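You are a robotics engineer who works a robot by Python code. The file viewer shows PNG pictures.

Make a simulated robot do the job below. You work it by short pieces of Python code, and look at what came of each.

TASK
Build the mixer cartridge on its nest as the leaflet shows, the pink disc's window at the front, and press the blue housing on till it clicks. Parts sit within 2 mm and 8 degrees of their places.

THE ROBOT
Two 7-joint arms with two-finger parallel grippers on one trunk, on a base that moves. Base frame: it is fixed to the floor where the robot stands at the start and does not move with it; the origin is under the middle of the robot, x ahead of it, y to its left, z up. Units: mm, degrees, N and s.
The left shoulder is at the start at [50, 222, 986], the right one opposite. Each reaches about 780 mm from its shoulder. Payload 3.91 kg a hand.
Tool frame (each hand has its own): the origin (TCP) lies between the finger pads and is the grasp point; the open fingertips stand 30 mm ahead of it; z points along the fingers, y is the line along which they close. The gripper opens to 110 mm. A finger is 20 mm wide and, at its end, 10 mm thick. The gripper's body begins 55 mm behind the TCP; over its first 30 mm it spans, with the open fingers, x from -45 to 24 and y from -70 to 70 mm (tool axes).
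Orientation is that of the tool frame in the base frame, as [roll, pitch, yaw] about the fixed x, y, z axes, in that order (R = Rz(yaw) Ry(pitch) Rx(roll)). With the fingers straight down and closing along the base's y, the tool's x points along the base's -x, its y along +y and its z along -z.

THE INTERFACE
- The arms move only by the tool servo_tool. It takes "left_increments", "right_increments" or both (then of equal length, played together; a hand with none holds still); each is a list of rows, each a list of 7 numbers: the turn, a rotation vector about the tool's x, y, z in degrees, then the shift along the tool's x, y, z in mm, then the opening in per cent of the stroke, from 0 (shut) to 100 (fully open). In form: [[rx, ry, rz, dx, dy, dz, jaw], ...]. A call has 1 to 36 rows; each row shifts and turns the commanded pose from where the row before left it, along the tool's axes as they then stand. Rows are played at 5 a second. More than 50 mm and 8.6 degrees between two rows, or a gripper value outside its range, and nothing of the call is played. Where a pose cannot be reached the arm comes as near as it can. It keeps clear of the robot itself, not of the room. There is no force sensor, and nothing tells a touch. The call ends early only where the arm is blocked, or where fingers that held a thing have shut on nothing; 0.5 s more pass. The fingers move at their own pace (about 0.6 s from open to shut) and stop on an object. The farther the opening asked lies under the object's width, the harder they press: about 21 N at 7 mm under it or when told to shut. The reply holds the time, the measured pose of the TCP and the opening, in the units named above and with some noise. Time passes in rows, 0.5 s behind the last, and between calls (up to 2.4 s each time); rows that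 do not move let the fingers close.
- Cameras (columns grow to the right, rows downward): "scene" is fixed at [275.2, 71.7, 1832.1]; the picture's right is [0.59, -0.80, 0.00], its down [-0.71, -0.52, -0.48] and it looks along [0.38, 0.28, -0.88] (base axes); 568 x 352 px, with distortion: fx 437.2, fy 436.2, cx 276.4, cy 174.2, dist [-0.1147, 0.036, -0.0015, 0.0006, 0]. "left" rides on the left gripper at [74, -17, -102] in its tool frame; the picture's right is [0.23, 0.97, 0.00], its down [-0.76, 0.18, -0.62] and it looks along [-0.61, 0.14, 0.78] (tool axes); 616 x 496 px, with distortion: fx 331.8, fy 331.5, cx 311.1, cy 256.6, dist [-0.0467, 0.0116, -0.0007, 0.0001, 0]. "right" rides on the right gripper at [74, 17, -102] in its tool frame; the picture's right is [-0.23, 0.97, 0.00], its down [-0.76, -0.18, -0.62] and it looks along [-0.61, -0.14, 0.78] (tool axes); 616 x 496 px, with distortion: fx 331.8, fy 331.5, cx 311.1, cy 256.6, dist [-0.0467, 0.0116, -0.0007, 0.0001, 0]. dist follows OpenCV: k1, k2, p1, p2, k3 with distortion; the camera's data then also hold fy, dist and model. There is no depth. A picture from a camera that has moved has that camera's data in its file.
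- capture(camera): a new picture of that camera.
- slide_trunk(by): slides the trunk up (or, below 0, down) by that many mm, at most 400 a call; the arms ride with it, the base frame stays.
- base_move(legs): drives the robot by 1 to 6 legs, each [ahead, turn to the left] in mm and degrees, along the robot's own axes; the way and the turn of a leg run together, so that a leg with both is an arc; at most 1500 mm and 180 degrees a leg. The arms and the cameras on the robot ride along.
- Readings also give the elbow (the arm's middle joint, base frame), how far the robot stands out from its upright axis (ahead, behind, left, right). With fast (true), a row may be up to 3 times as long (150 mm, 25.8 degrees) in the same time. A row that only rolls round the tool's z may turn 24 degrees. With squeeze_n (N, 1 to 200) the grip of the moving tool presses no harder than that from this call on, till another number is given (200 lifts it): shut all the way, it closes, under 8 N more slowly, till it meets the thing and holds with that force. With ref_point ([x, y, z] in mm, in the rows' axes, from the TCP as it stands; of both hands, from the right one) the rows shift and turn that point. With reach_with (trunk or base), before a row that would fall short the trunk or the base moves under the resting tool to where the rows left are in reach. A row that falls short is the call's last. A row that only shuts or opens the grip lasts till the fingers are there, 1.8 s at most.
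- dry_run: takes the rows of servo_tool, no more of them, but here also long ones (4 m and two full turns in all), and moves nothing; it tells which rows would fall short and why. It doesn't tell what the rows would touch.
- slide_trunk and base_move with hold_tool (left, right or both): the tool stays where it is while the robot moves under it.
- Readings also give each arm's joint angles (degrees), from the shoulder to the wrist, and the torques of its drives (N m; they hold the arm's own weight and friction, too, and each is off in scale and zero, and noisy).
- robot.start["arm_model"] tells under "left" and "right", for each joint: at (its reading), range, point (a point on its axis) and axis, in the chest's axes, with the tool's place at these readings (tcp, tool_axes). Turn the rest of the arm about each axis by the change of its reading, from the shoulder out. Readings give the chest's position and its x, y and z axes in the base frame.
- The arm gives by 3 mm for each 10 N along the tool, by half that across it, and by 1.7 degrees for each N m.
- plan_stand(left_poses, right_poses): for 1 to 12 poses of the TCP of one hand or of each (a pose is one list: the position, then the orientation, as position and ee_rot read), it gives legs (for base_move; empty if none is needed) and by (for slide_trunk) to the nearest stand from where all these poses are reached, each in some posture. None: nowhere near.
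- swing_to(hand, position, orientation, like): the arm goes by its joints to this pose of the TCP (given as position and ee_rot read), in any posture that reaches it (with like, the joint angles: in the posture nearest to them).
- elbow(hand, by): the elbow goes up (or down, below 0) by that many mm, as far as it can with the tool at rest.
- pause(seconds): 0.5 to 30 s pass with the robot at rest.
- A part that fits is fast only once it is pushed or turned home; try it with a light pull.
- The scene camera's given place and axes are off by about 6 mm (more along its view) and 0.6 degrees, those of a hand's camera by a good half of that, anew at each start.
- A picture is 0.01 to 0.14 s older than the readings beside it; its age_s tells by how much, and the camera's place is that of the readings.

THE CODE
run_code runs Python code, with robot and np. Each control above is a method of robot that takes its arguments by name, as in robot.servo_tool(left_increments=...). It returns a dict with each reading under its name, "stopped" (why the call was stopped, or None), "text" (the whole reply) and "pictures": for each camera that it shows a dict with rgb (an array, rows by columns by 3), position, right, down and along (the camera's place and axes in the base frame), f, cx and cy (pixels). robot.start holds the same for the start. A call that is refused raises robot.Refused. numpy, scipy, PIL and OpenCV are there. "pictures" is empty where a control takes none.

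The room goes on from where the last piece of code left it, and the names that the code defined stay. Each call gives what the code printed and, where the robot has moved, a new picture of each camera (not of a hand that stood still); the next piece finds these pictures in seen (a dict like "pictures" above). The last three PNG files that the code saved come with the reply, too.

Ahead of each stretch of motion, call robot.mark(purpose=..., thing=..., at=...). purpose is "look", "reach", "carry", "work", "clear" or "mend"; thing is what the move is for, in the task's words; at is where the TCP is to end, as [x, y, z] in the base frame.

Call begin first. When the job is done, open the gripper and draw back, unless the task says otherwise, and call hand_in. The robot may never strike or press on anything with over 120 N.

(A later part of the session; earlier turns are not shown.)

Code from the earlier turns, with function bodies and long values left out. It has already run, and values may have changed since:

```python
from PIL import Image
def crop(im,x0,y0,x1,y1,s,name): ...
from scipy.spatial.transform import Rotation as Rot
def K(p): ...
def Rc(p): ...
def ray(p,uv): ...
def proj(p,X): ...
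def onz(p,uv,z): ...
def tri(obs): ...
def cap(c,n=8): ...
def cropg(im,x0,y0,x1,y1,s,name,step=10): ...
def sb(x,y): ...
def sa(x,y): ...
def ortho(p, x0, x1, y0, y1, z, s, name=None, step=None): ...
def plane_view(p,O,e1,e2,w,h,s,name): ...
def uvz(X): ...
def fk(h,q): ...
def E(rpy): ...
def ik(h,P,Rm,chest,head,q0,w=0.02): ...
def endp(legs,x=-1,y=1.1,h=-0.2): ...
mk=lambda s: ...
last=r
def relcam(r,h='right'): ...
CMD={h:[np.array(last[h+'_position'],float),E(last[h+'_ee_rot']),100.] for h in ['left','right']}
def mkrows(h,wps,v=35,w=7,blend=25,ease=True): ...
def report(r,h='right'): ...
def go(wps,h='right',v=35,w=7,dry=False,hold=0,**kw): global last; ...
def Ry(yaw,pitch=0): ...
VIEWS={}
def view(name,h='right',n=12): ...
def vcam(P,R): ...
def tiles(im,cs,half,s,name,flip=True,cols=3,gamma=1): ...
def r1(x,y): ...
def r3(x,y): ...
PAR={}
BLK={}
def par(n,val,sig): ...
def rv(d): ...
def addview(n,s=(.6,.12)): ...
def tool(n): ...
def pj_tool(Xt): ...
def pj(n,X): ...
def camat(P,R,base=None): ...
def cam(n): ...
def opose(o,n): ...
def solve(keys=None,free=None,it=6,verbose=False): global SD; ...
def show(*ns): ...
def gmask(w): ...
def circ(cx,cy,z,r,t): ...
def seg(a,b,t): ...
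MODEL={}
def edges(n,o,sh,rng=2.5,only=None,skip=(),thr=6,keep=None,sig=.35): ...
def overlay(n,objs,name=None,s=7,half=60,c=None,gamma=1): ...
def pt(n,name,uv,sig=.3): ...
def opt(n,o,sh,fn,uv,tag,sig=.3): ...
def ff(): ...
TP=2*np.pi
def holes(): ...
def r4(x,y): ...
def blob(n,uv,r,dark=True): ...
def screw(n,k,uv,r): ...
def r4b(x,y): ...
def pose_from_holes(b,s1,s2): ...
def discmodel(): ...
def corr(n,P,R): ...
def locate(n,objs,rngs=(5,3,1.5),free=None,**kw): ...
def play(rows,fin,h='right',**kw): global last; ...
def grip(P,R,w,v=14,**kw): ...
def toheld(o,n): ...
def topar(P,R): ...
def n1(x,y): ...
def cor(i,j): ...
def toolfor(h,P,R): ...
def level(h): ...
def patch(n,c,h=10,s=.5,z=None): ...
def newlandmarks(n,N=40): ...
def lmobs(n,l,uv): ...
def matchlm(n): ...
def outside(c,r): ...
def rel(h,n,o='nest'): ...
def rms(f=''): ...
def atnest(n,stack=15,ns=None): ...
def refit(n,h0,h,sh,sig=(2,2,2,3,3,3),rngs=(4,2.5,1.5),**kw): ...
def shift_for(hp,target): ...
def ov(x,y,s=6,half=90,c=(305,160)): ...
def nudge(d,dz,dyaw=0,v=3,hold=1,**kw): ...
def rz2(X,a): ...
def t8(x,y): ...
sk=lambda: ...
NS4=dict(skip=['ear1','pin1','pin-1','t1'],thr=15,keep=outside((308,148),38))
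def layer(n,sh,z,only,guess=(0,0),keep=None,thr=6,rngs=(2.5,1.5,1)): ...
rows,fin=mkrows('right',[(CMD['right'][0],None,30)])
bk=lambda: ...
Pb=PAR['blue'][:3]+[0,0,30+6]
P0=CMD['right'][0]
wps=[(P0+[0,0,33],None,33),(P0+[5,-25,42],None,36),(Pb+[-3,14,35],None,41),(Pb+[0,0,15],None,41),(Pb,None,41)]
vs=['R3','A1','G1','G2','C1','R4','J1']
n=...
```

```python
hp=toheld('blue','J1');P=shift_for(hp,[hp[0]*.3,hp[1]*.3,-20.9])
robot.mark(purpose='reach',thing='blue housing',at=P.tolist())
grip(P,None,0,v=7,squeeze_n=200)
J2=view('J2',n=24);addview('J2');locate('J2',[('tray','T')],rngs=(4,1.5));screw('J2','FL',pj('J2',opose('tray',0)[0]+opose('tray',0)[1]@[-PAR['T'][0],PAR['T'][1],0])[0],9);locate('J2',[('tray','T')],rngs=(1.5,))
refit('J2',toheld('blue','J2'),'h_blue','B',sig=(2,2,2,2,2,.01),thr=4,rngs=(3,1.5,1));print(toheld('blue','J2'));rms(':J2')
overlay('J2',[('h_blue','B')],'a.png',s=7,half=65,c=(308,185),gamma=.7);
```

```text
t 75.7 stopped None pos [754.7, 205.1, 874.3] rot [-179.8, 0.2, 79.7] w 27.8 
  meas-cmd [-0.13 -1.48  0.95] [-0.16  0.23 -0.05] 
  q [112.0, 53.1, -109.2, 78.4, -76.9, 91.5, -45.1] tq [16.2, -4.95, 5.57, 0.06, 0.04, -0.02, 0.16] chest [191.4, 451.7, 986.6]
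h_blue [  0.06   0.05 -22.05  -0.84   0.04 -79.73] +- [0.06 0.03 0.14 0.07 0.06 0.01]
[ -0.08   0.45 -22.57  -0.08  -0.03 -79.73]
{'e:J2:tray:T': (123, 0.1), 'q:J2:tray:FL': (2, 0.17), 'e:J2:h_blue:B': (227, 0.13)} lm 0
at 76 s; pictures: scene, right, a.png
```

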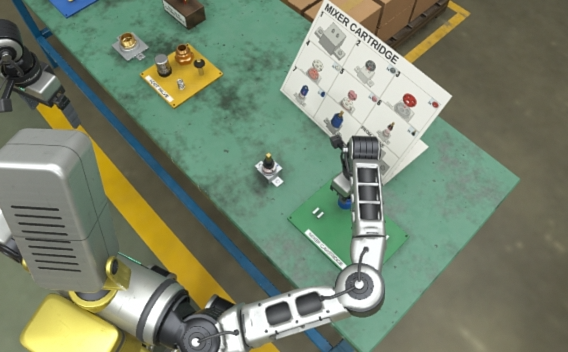

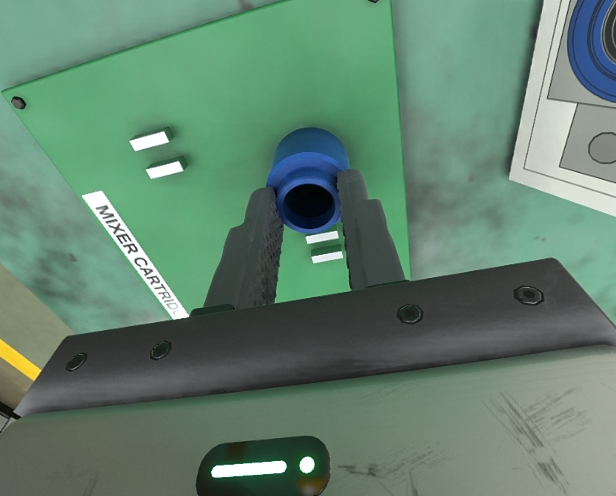

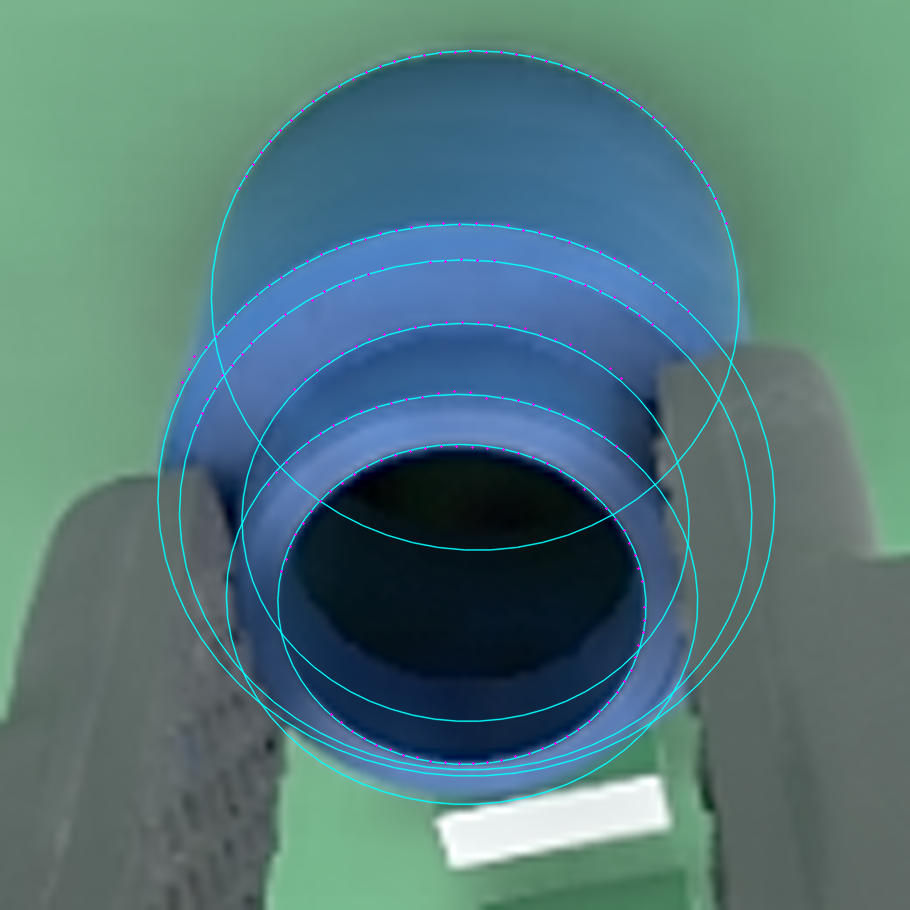

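```python
level('h_blue');BLK.pop('e:J2:h_blue:B');HB=44.5
Pn,Rn=opose('nest',None);Rb=rv([0,0,79.9+PAR['h_blue'][5]])
P,R=toolfor('h_blue',Pn+Rn@[.3,-.3,37+HB],Rb);P0=CMD['right'][0];print(P)
top=P.copy();top[2]=988
wps=[(P0+[0,0,25],None,None),(P0+[-12,55,100],None,None),(top+[8,-40,8],R,None),(top+[1,-6,5],R,None),(top+[0,0,-4],R,None)]
rows,fin=mkrows('right',wps,v=24);c0=CMD['right'];CMD['right']=fin;rows2,fin=mkrows('right',[(P,R,None)],v=14);CMD['right']=c0
robot.mark(purpose='carry',thing='blue housing',at=P.tolist())
play(rows+rows2,fin)
NS5=dict(skip=['ear1','pin1','pin-1','t1'],thr=15,keep=lambda nm,Xo,u:(np.hypot(u[:,0]-309,u[:,1]-135)>36)&(np.hypot(u[:,0]-309,u[:,1]-168)>43))
def blue(n,prev):
    atnest(n,75,NS5);refit(n,prev,'h_b'+n,'B',sig=(2,2,2,2,2,.01),thr=4,rngs=(3,1.5,1))
    P,R=opose('h_b'+n,n);print('top',Rn.T@(P-Pn),'bottom',Rn.T@(P-R[:,2]*HB-Pn));rms(':'+n)
blue('K1','h_blue')
overlay('K1',[('nest','N'),('h_bK1','B')],'a.png',s=5,half=95,c=(308,150),gamma=.8);
```

```text
[706.12 416.64 932.65]
t 79.7 stopped None pos [706.1, 415.6, 933.2] rot [179.9, 0.0, 79.8] w 27.8 
  meas-cmd [-0.02 -1.04  0.55] [-0.02 -0.1  -0.1 ] 
  q [115.8, 28.0, -103.7, 79.9, -67.7, 92.9, -18.6] tq [18.21, -0.45, 5.42, -0.7, -0.02, -0.06, 0.16] chest [192.5, 452.1, 985.8]
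tool-cmd [-0.11 -0.62 -0.13]
h_bK1 [  0.07   0.05 -22.05  -0.8    0.   -79.73] +- [0.06 0.03 0.14 0.08 0.07 0.01]
top [ 0.27  0.28 81.38] bottom [-0.44  0.18 36.88]
{'e:K1:nest:N': (121, 0.13), 'e:K1:h_bK1:B': (229, 0.16)} lm 33
at 80 s; pictures: scene, right, a.png
```

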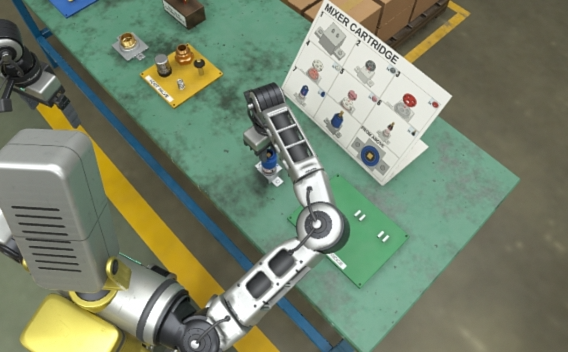

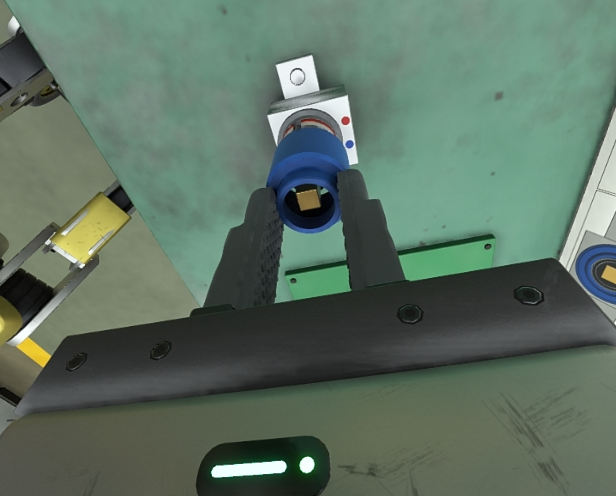

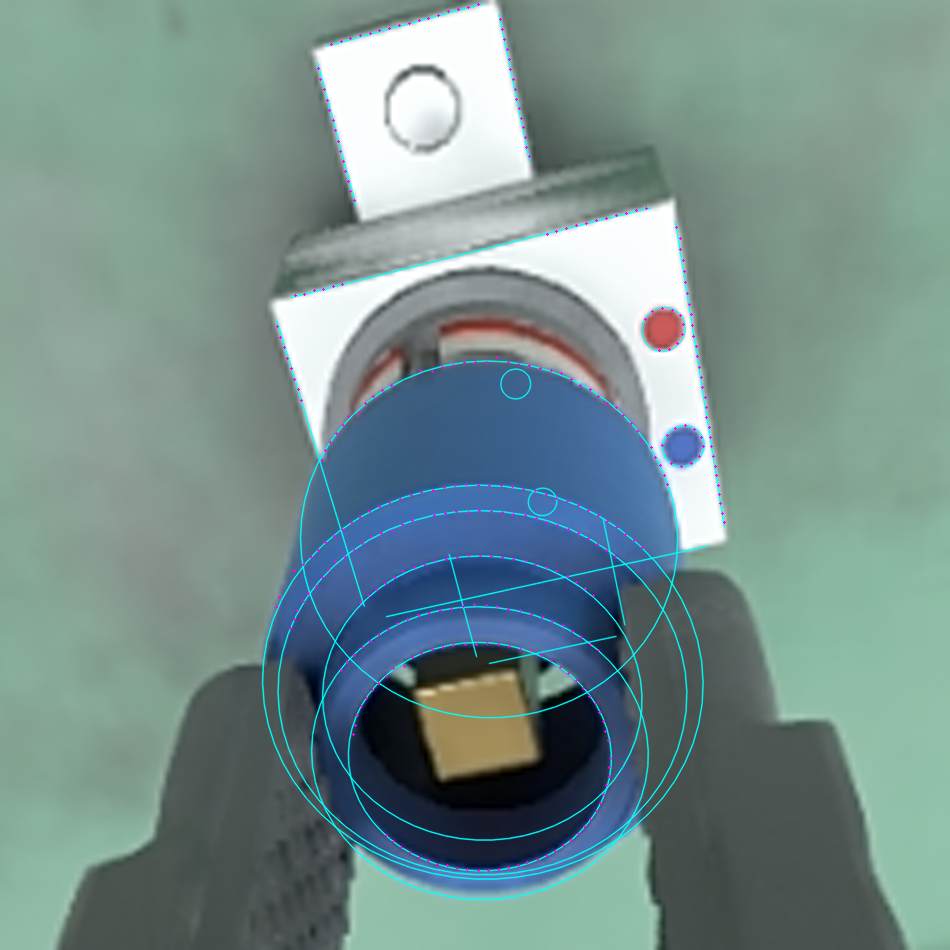

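```python
def blue_target(n,xy,zb):
    Pt,Rt=toolfor('h_b'+n,Pn+Rn@[xy[0],xy[1],zb+HB],rv([0,0,topar(*opose('h_b'+n,n))[5]]))
    return corr(n,Pt,Rt)
P,R=blue_target('K1',(.25,.55),22.5);print(P-CMD['right'][0])
robot.mark(purpose='carry',thing='blue housing',at=P.tolist())
go([(P+[0,0,8],R,None),(P,R,None)],v=4)
blue('K2','h_bK1')
overlay('K2',[],'a.png',s=6,half=80,c=(308,165),gamma=.8);
```

```text
[  0.32  -0.29 -14.38]
t 81.0 stopped None pos [705.4, 415.1, 918.3] rot [-179.0, 0.3, 79.8] w 27.8 
  meas-cmd [-1.04 -1.25  0.03] [-0.17  0.13 -0.1 ] 
  q [114.2, 28.1, -104.0, 80.0, -67.9, 92.3, -18.7] tq [18.41, -1.43, 5.4, -0.94, 0.05, 0.07, 0.14] chest [192.5, 452.2, 985.8]
tool-cmd [-0.42 -0.79  0.45]
h_bK2 [  0.04   0.06 -22.11  -0.83   0.08 -79.73] +- [0.07 0.03 0.14 0.08 0.07 0.01]
top [ 0.6   0.89 67.52] bottom [ 0.7   1.1  23.02]
{'e:K2:nest:N': (127, 0.15), 'e:K2:h_bK2:B': (225, 0.17)} lm 35
at 81 s; pictures: scene, right, a.png
```

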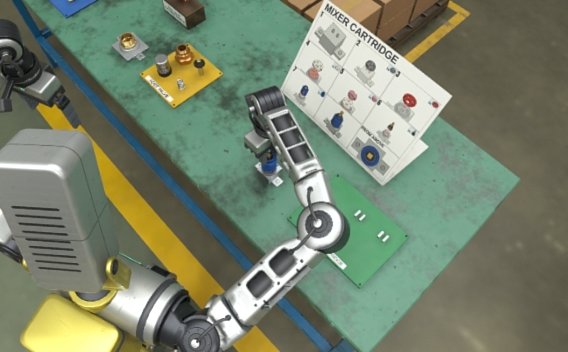

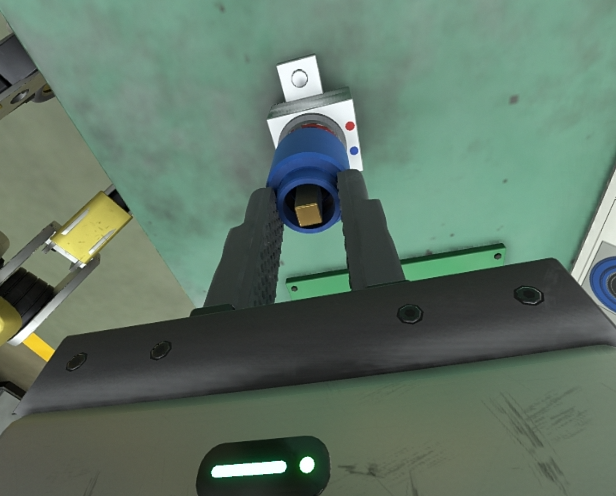

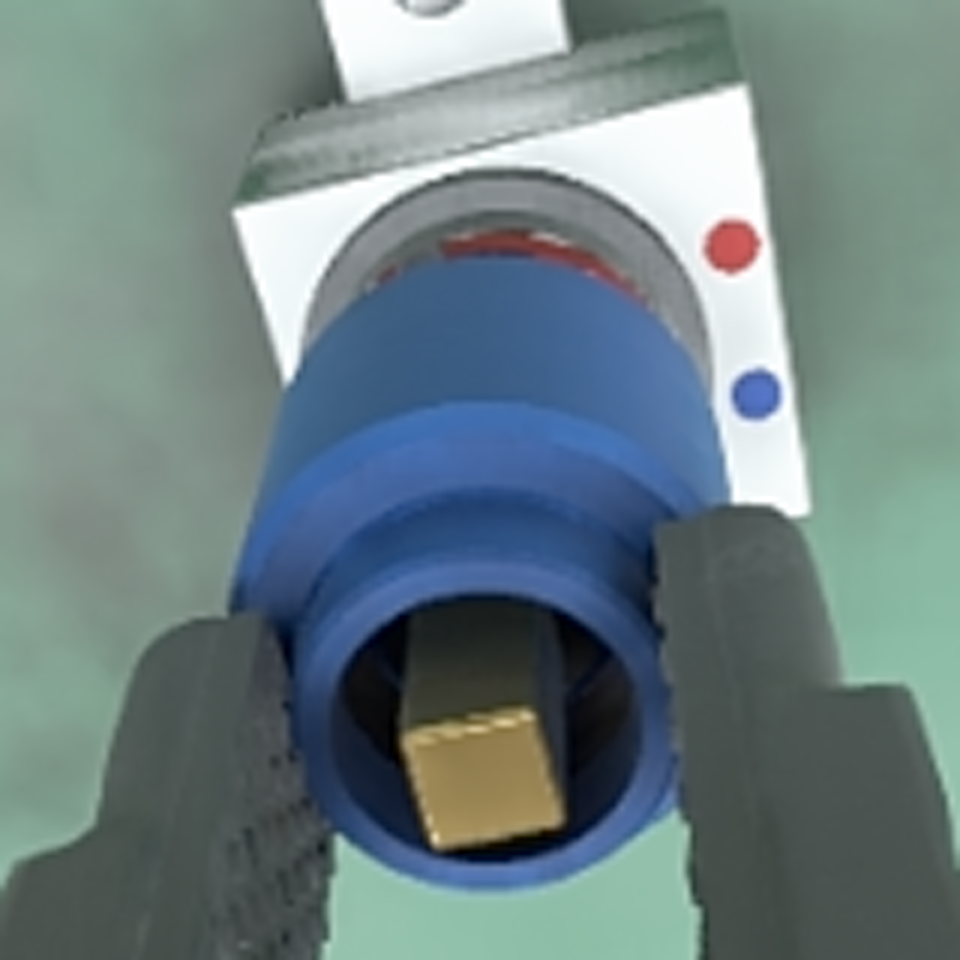

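```python
P0=CMD['right'][0];P=P0+Rn@[-.4,-.7,-8]
robot.mark(purpose='carry',thing='blue housing',at=P.tolist())
go([(P0+Rn@[-.4,-.35,-2],None,None),(P,None,None)],v=2.5)
blue('K3','h_bK2')
overlay('K3',[],'a.png',s=6,half=80,c=(308,165),gamma=.8);
```

```text
t 82.3 stopped None pos [706.2, 415.0, 910.3] rot [-179.0, 0.3, 79.8] w 27.8 
  meas-cmd [-0.76 -1.96  0.03] [-0.17  0.13 -0.1 ] 
  q [113.4, 28.2, -104.3, 80.5, -68.5, 91.3, -18.5] tq [18.39, -0.48, 5.58, -0.5, 0.01, -0.07, 0.18] chest [192.5, 452.1, 985.8]
tool-cmd [-0.17 -0.78 -0.73]
h_bK3 [  0.06   0.05 -22.07  -0.86   0.08 -79.73] +- [0.08 0.03 0.18 0.08 0.07 0.01]
top [-0.06  0.12 58.38] bottom [ 0.01  0.36 13.88]
{'e:K3:nest:N': (119, 0.15), 'e:K3:h_bK3:B': (219, 0.15)} lm 34
at 82 s; pictures: scene, right, a.png
```

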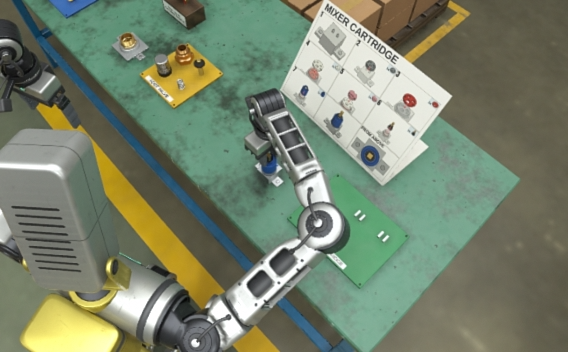

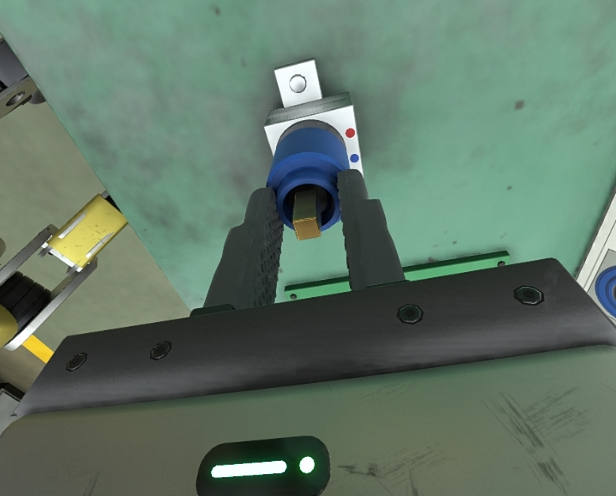

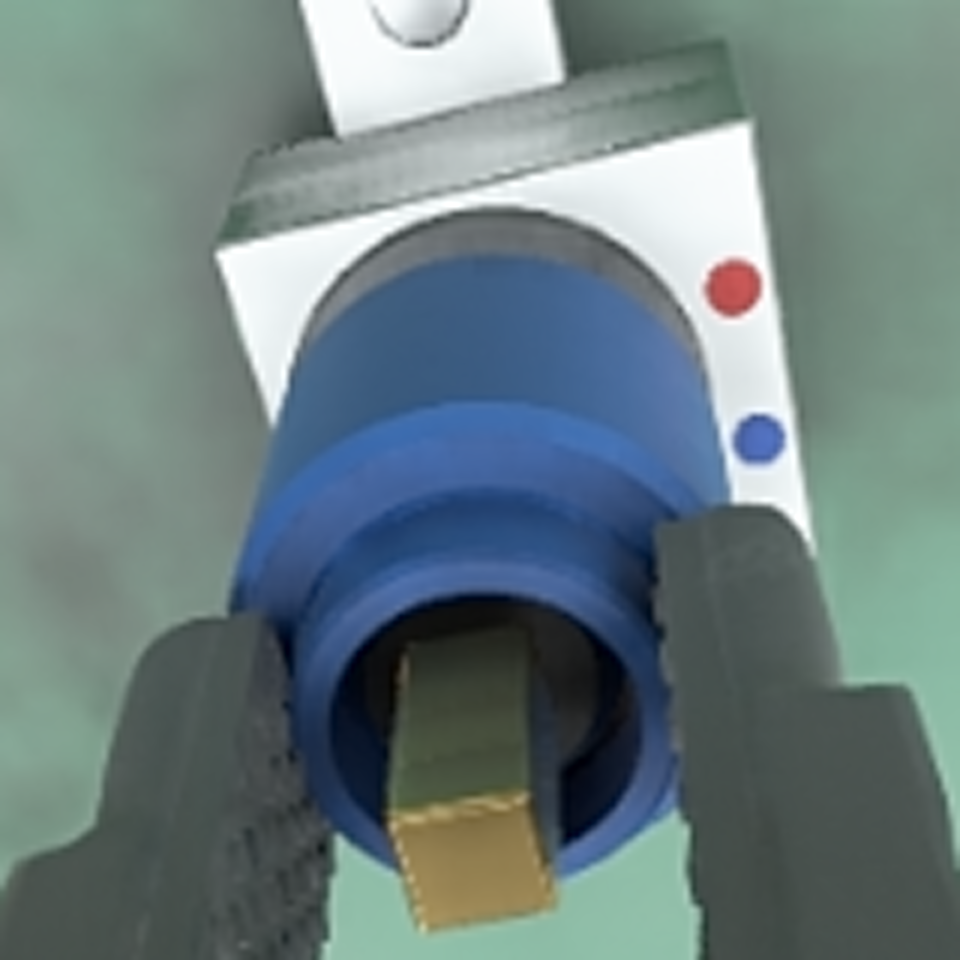

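```python
P0=CMD['right'][0];P=P0+Rn@[.15,0,-11]
robot.mark(purpose='work',thing='blue housing',at=P.tolist())
go([(P,None,None)],v=2.5)
blue('K4','h_bK3')
overlay('K4',[],'a.png',s=6,half=80,c=(308,180),gamma=.8);
```

```text
t 83.7 stopped None pos [706.5, 414.7, 900.8] rot [-179.2, 0.0, 79.8] w 27.8 
  meas-cmd [-0.31 -2.29  1.53] [ 0.09 -0.12 -0.1 ] 
  q [112.7, 28.8, -104.6, 81.8, -69.3, 90.0, -17.9] tq [16.63, -0.21, 4.81, 0.36, 0.23, 0.37, 0.22] chest [192.5, 452.2, 985.8]
tool-cmd [-0.9  -1.44  1.9 ]
h_bK4 [  0.04   0.05 -22.12  -0.78   0.02 -79.73] +- [0.07 0.03 0.17 0.08 0.07 0.01]
top [ 0.62  0.82 49.95] bottom [0.6  0.82 5.45]
{'e:K4:nest:N': (117, 0.14), 'e:K4:h_bK4:B': (224, 0.17)} lm 35
at 84 s; pictures: scene, right, a.png
```

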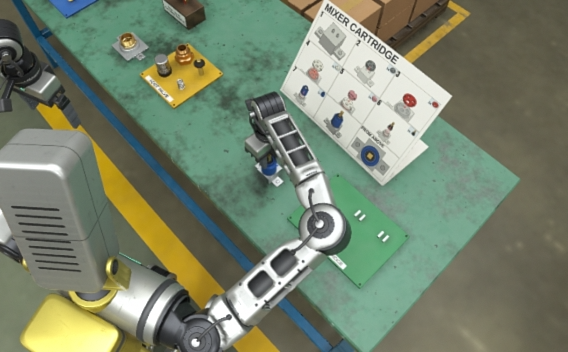

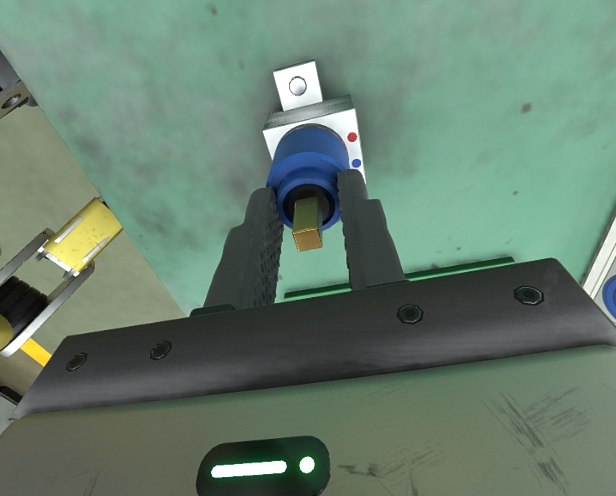

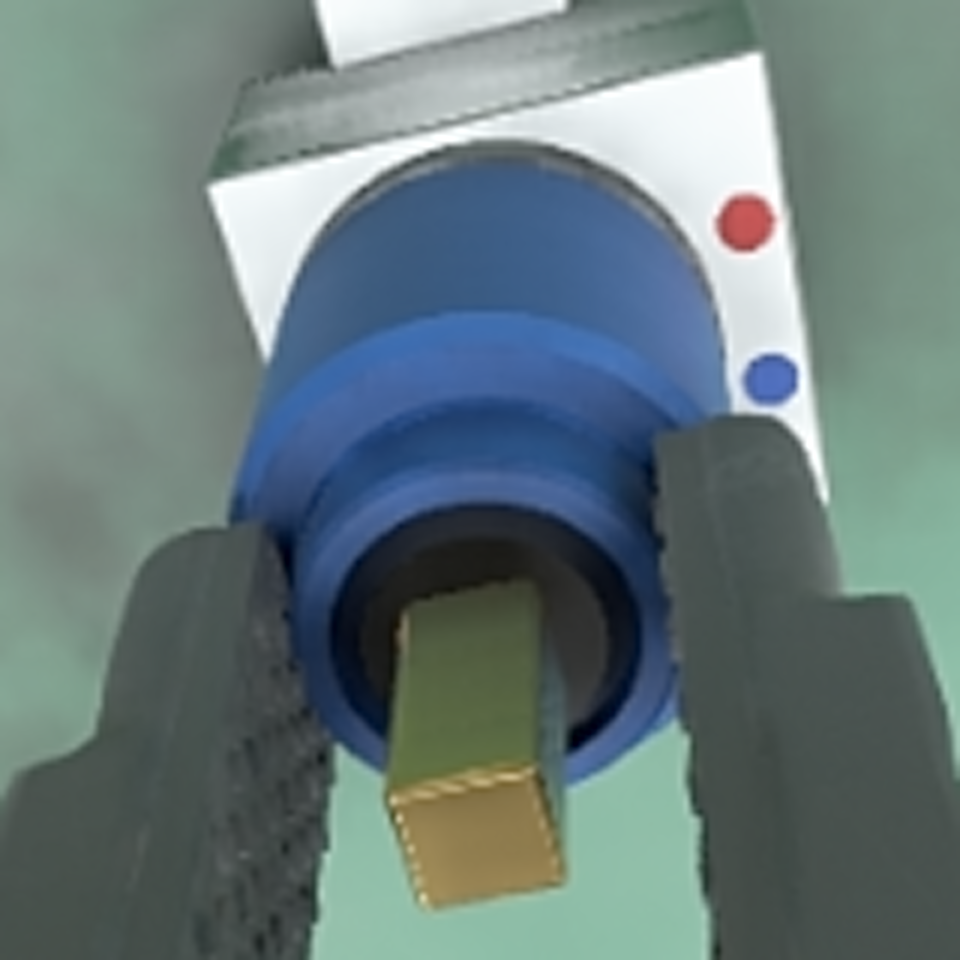

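```python
def jac(q):
    p0,R0,_=fk('right',q);J=[]
    for i in range(7):
        d=np.array(q,float);d[i]+=1e-3;p,R,_=fk('right',d);J.append(np.r_[(p-p0)/1000,Rot.from_matrix(R@R0.T).as_rotvec()]/np.radians(1e-3))
    return np.array(J)
T0=np.mean([VIEWS[n]['read']['right_joint torques'] for n in['K1','K2','K3','H1','H2','H3','H6']],0)
def force(r=None):
    r=r or last;J=jac(r['right_joint angles']);w=np.array([1,1,2,2,4,4,4.])
    Jp=J[:,:3]+np.cross(J[:,3:],[0,0,-.05])
    return E([0,0,11.3])@np.linalg.lstsq(Jp*w[:,None],-(np.array(r['right_joint torques'])-T0)*w,rcond=None)[0]
print(force())
Pfree=CMD['right'][0].copy();P=Pfree+[.6,.6,-7]
robot.mark(purpose='work',thing='blue housing',at=P.tolist())
go([(P,None,None)],v=2)
print('F',force());blue('K5','h_bK4')
overlay('K5',[],'a.png',s=6,half=80,c=(308,180),gamma=.8);
```

```text
[2.01 0.87 2.57]
t 84.8 stopped None pos [707.4, 416.5, 900.1] rot [-179.3, 0.2, 79.7] w 27.8 
  meas-cmd [-0.01 -1.09  7.83] [-0.12 -0.18 -0.2 ] 
  q [112.4, 28.6, -104.6, 81.5, -69.5, 90.0, -18.0] tq [9.27, -2.1, 2.26, 1.1, 0.05, -0.36, 0.19] chest [191.0, 451.0, 985.9]
F [ 0.08 -2.19 16.22]
tool-cmd [-1.   -1.62  7.72]
h_bK5 [ -0.35   0.11 -22.97  -1.22  -1.72 -79.73] +- [0.09 0.03 0.22 0.08 0.08 0.01]
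top [ 0.26  0.75 47.93] bottom [-0.13 -0.52  3.45]
{'e:K5:nest:N': (112, 0.14), 'e:K5:h_bK5:B': (217, 0.28)} lm 36
at 85 s; pictures: scene, a.png
```

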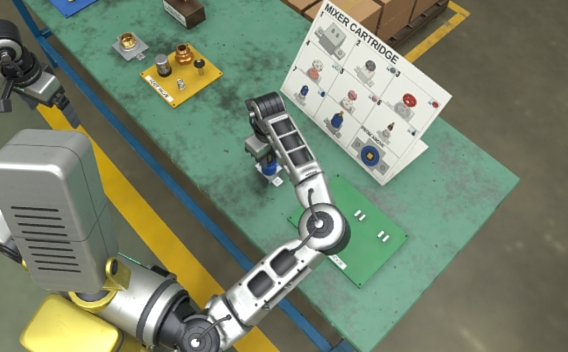

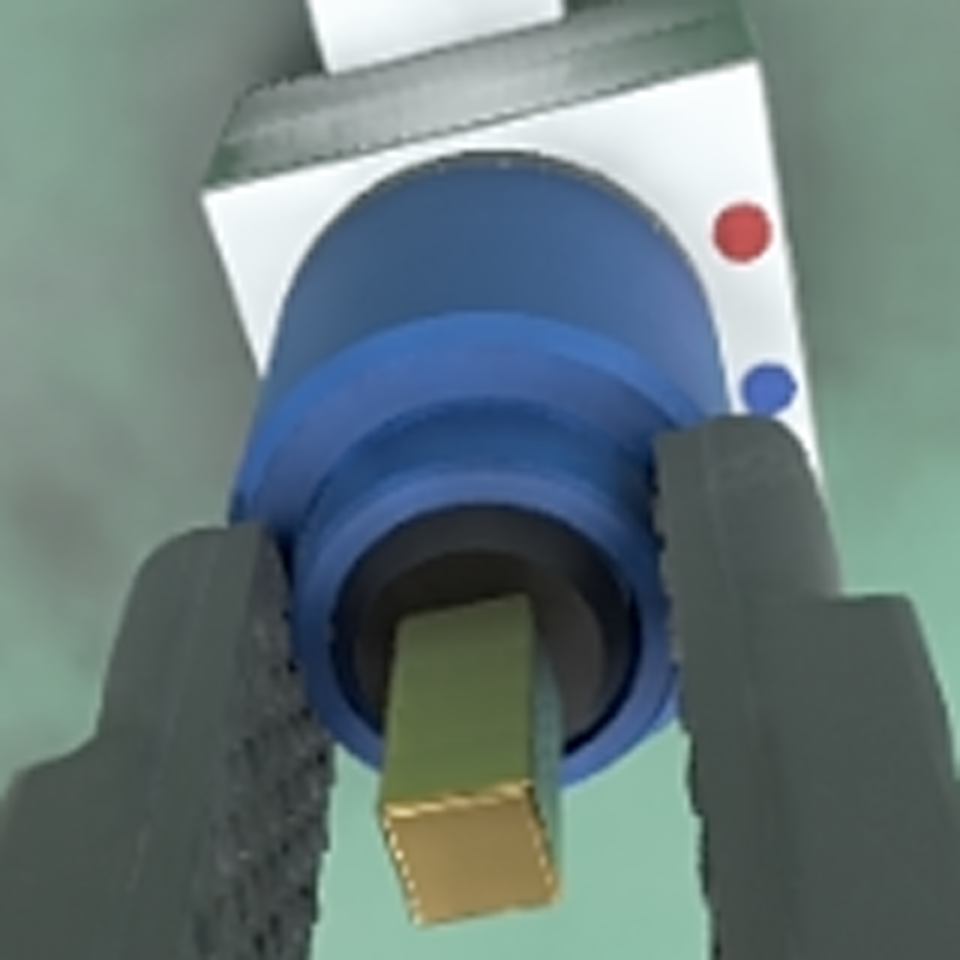

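```python
def blue(n,prev,new=True):
    if new: atnest(n,75,NS5)
    refit(n,prev,'h_b'+n,'B',sig=(2,2,2,.3,.3,.01),thr=4,rngs=(1.5,1),skip=['bot'])
    P,R=opose('h_b'+n,n);print('top',Rn.T@(P-Pn),'bottom',Rn.T@(P-R[:,2]*HB-Pn),'toolz',tool(n)[0][2]);rms(':'+n)
blue('K5','h_bK4',False)
P=Pfree+[1,1,-12.5]
robot.mark(purpose='work',thing='blue housing',at=P.tolist())
go([(P,None,None)],v=2)
print('F',force());blue('K6','h_bK4')
overlay('K6',[],'a.png',s=6,half=80,c=(308,180),gamma=.8);
```

```text
h_bK5 [  0.04   0.03 -22.07  -0.66  -0.13 -79.73] +- [0.08 0.03 0.19 0.21 0.16 0.01]
top [ 0.17  0.37 48.82] bottom [0.22 0.33 4.32] toolz 899.9938430639653
{'e:K5:nest:N': (112, 0.14), 'e:K5:h_bK5:B': (173, 0.15)} lm 36
t 85.7 stopped None pos [706.9, 416.5, 899.1] rot [-179.7, 0.2, 79.5] w 27.9 
  meas-cmd [-0.91 -1.49 12.33] [-0.19 -0.57 -0.4 ] 
  q [112.2, 28.4, -104.7, 81.5, -69.9, 89.8, -17.6] tq [6.19, -3.98, 1.15, 1.66, 0.23, -1.19, 0.12] chest [190.3, 451.2, 986.6]
F [-0.92 -5.71 23.41]
tool-cmd [-1.12 -1.4  11.78]
h_bK6 [ -1.47   0.25 -24.61  -0.61  -0.02 -79.73] +- [0.13 0.06 0.26 0.27 0.26 0.01]
top [ 0.1   1.25 44.85] bottom [-0.11  1.38  0.35] toolz 898.5536503951718
{'e:K6:nest:N': (108, 0.14), 'e:K6:h_bK6:B': (62, 0.44)} lm 33
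at 86 s; pictures: scene, a.png
```

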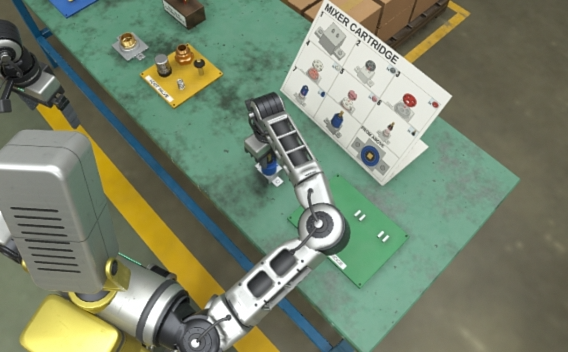

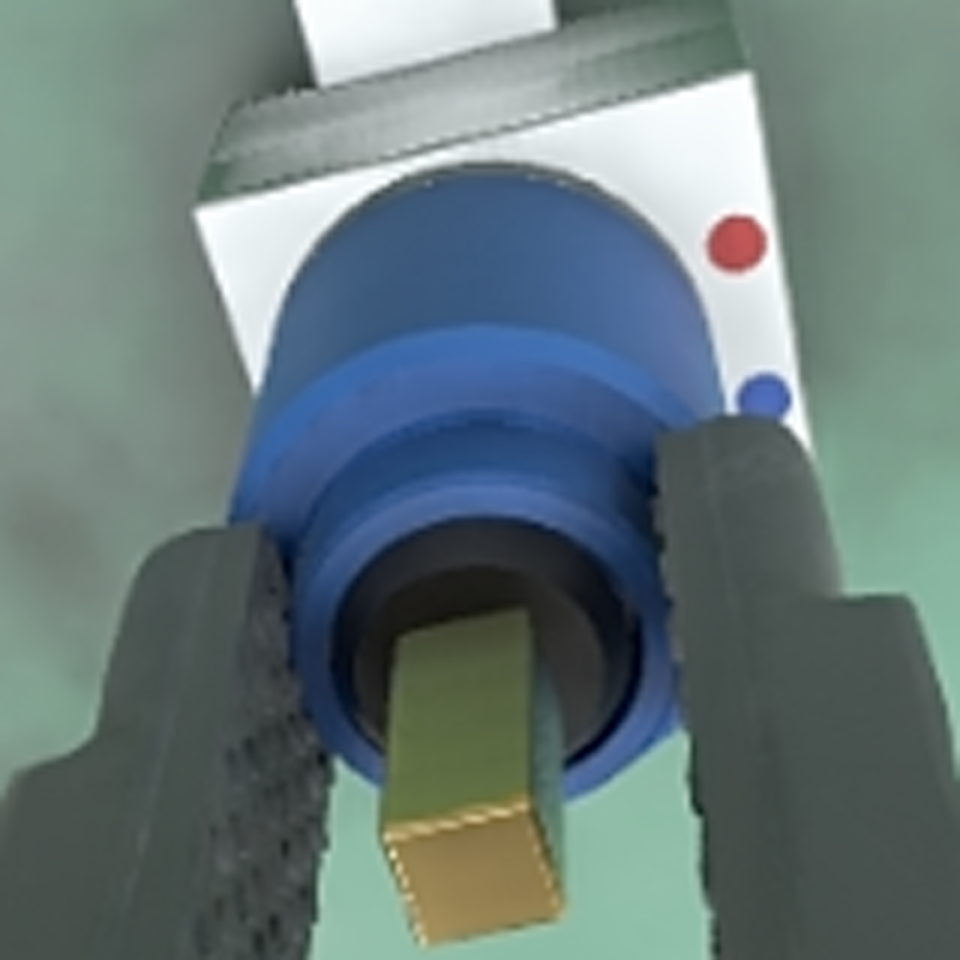

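```python
g=PAR['h_bK5'].copy();g[2]=-20.6;blue('K6',g,False)
P=np.array([707.1,417.1,902.0])
robot.mark(purpose='work',thing='blue housing',at=P.tolist())
go([(P-[0,0,4],None,None),(P,None,None)],v=3)
print('F',force());blue('K7','h_bK6')
Image.fromarray(np.hstack([overlay(n,[],s=5,half=80,c=(308,180),gamma=.8)[:,100:700] for n in['K6','K7']])).save('a.png')
```

```text
h_bK6 [ -0.34   0.08 -20.74  -0.25  -0.06 -79.73] +- [0.09 0.03 0.19 0.22 0.16 0.01]
top [-0.11  0.11 48.71] bottom [-0.04  0.2   4.21] toolz 898.5536503951718
{'e:K6:nest:N': (108, 0.14), 'e:K6:h_bK6:B': (165, 0.16)} lm 33
t 87.4 stopped None pos [706.2, 417.3, 901.4] rot [-179.3, 0.1, 79.7] w 27.5 
  meas-cmd [-0.9  0.2 -0.6] [-0.02 -0.2  -0.2 ] 
  q [112.5, 28.6, -104.3, 81.5, -69.5, 90.3, -17.8] tq [19.7, -0.98, 5.92, 0.3, 0.52, 0.55, 0.18] chest [193.0, 451.9, 985.4]
F [ 3.43  1.   -2.57]
tool-cmd [-0.31 -0.85 -0.93]
h_bK7 [ -0.3    0.   -20.59   0.06   0.03 -79.73] +- [0.08 0.03 0.19 0.21 0.16 0.01]
top [-0.21  0.35 51.38] bottom [0.4  0.42 6.89] toolz 901.0729527466161
{'e:K7:nest:N': (111, 0.14), 'e:K7:h_bK7:B': (166, 0.18)} lm 36
at 87 s; pictures: scene, a.png
```

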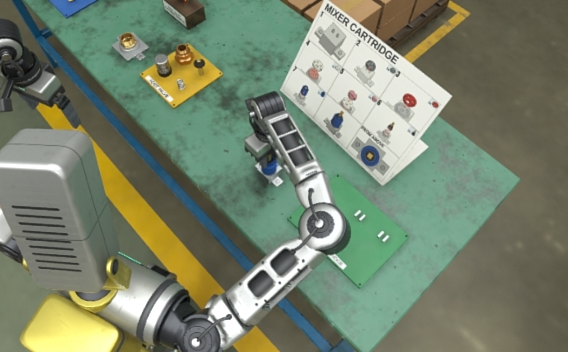

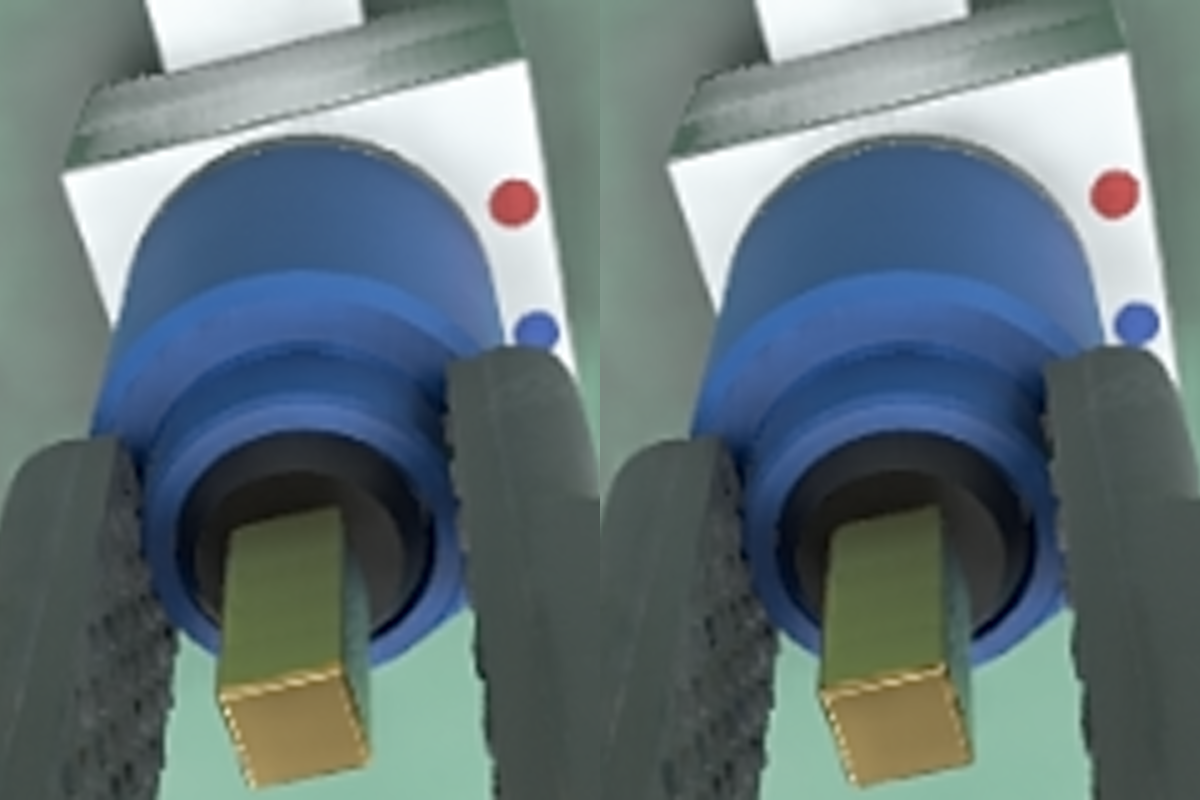

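```python
P,R=blue_target('K7',(.1,.2),2.6);print(P-CMD['right'][0])
robot.mark(purpose='work',thing='mixer cartridge',at=P.tolist())
go([(P,R,None)],v=2)
print('F',force());blue('K8','h_bK7')
```

```text
[-0.57  0.21 -4.28]
t 88.4 stopped None pos [707.1, 415.3, 899.4] rot [-179.8, 0.1, 79.8] w 27.5 
  meas-cmd [ 0.57 -2.01  1.68] [-0.08  0.11 -0.1 ] 
  q [112.4, 28.7, -104.5, 82.2, -70.1, 89.8, -17.5] tq [16.74, -0.87, 5.31, -0.36, -0.07, -0.08, 0.19] chest [192.6, 451.9, 985.5]
F [-0.09 -0.41  2.18]
tool-cmd [-0.22 -0.98  0.94]
h_bK8 [ -0.3    0.02 -20.58   0.24   0.03 -79.73] +- [0.08 0.03 0.19 0.22 0.16 0.01]
top [ 0.07  0.38 48.98] bottom [0.34 0.52 4.48] toolz 898.6557431211792
{'e:K8:nest:N': (111, 0.14), 'e:K8:h_bK8:B': (166, 0.18)} lm 35
at 88 s; pictures: scene
```

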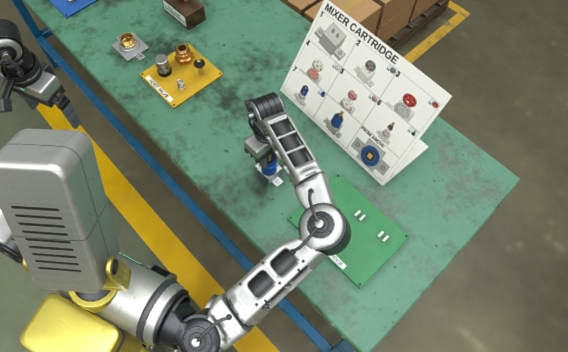

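```python
P0=CMD['right'][0].copy();Pe=np.array([690,385,1020.])
robot.mark(purpose='clear',thing='mixer cartridge',at=Pe.tolist())
CMD['right'][2]=50/1.1
rows,fin=mkrows('right',[(P0+[0,0,55],None,70),(Pe,Ry(80),90)],v=22)
play([[0,0,0,0,0,0,50/1.1]]+rows,fin)
atnest('Z1',75,dict(skip=['ear1','pin1','pin-1','t1'],thr=15))
n='Z1';par('blueN',np.r_[Pn+Rn@[.2,.3,48.6],0,0,0],[2,2,2,1,1,.01]);locate(n,[('blueN','B')],rngs=(2.5,1.5,1),free=['blueN'],skip=['bot','bore'],thr=4);print('housing',rel('blueN',n),SD['blueN'])
par('stemZ',np.r_[Pn+Rn@[.3,.3,34.2],0,0,170],[2,2,.2,.2,.2,5]);locate(n,[('stemZ','S')],rngs=(2.5,1.5,1),free=['stemZ'],only=['sq'],thr=8);print('stem',rel('stemZ',n),SD['stemZ']);rms(':Z1')
Image.fromarray(np.hstack([overlay(n,[('blueN','B'),('nest','N')],s=6,half=55,gamma=.8),overlay(n,[],s=6,half=55,c=pj(n,PAR['blueN'][:3])[0],gamma=.8)])).save('a.png')
```

```text
t 90.9 stopped None pos [689.3, 384.8, 1021.9] rot [-180.0, -0.1, 80.1] w 90.4 
  meas-cmd [-0.7 -0.2  1.9] [ 0.1  -0.02  0.1 ] 
  q [123.9, 30.5, -99.7, 76.9, -63.1, 104.0, -21.5] tq [16.34, -2.43, 4.96, -1.1, -0.01, -0.04, 0.16] chest [192.0, 452.1, 987.6]
tool-cmd [-1.03  0.45  1.23]
housing [  -0.13    0.5    49.25   -1.58   -0.99 -169.88] [0.12 0.13 1.32 0.41 0.64 0.01]
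stem [ 0.3   0.46 34.22 -0.01  0.01  1.32] [0.17 0.16 0.2  0.2  0.2  1.62]
{'e:Z1:nest:N': (117, 0.22), 'e:Z1:blueN:B': (95, 0.25), 'e:Z1:stemZ:S': (20, 0.42)} lm 28
at 91 s; pictures: scene, right, a.png
```

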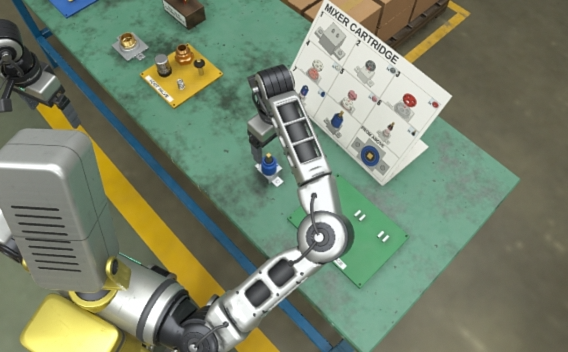

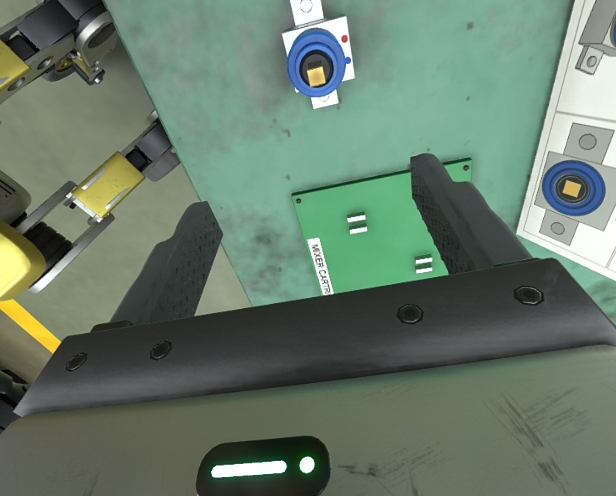

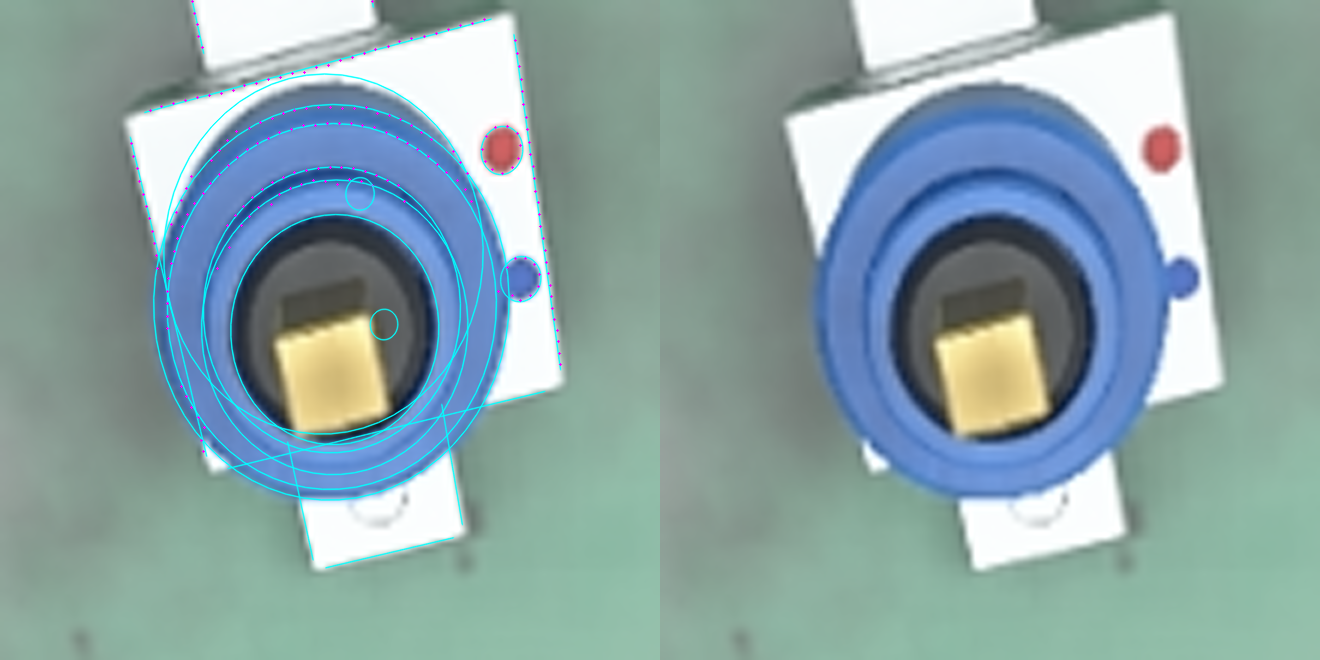

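```python
par('blueN',np.r_[Pn+Rn@[.2,.3,48.6],0,0,0],[2,2,2,2,2,.01]);locate(n,[('blueN','B')],rngs=(2,1.5,1),free=['blueN'],thr=4);print('housing',rel('blueN',n),SD['blueN']);rms(':Z1')
```

```text
housing [   0.03    0.28   49.57   -0.04    0.04 -169.88] [0.04 0.06 0.46 0.1  0.14 0.01]
{'e:Z1:nest:N': (117, 0.22), 'e:Z1:blueN:B': (168, 0.16), 'e:Z1:stemZ:S': (20, 0.42)} lm 28
at 91 s; pictures: none, as the robot has not moved
```

Request:
hand_in()

```text
Handed in.
```

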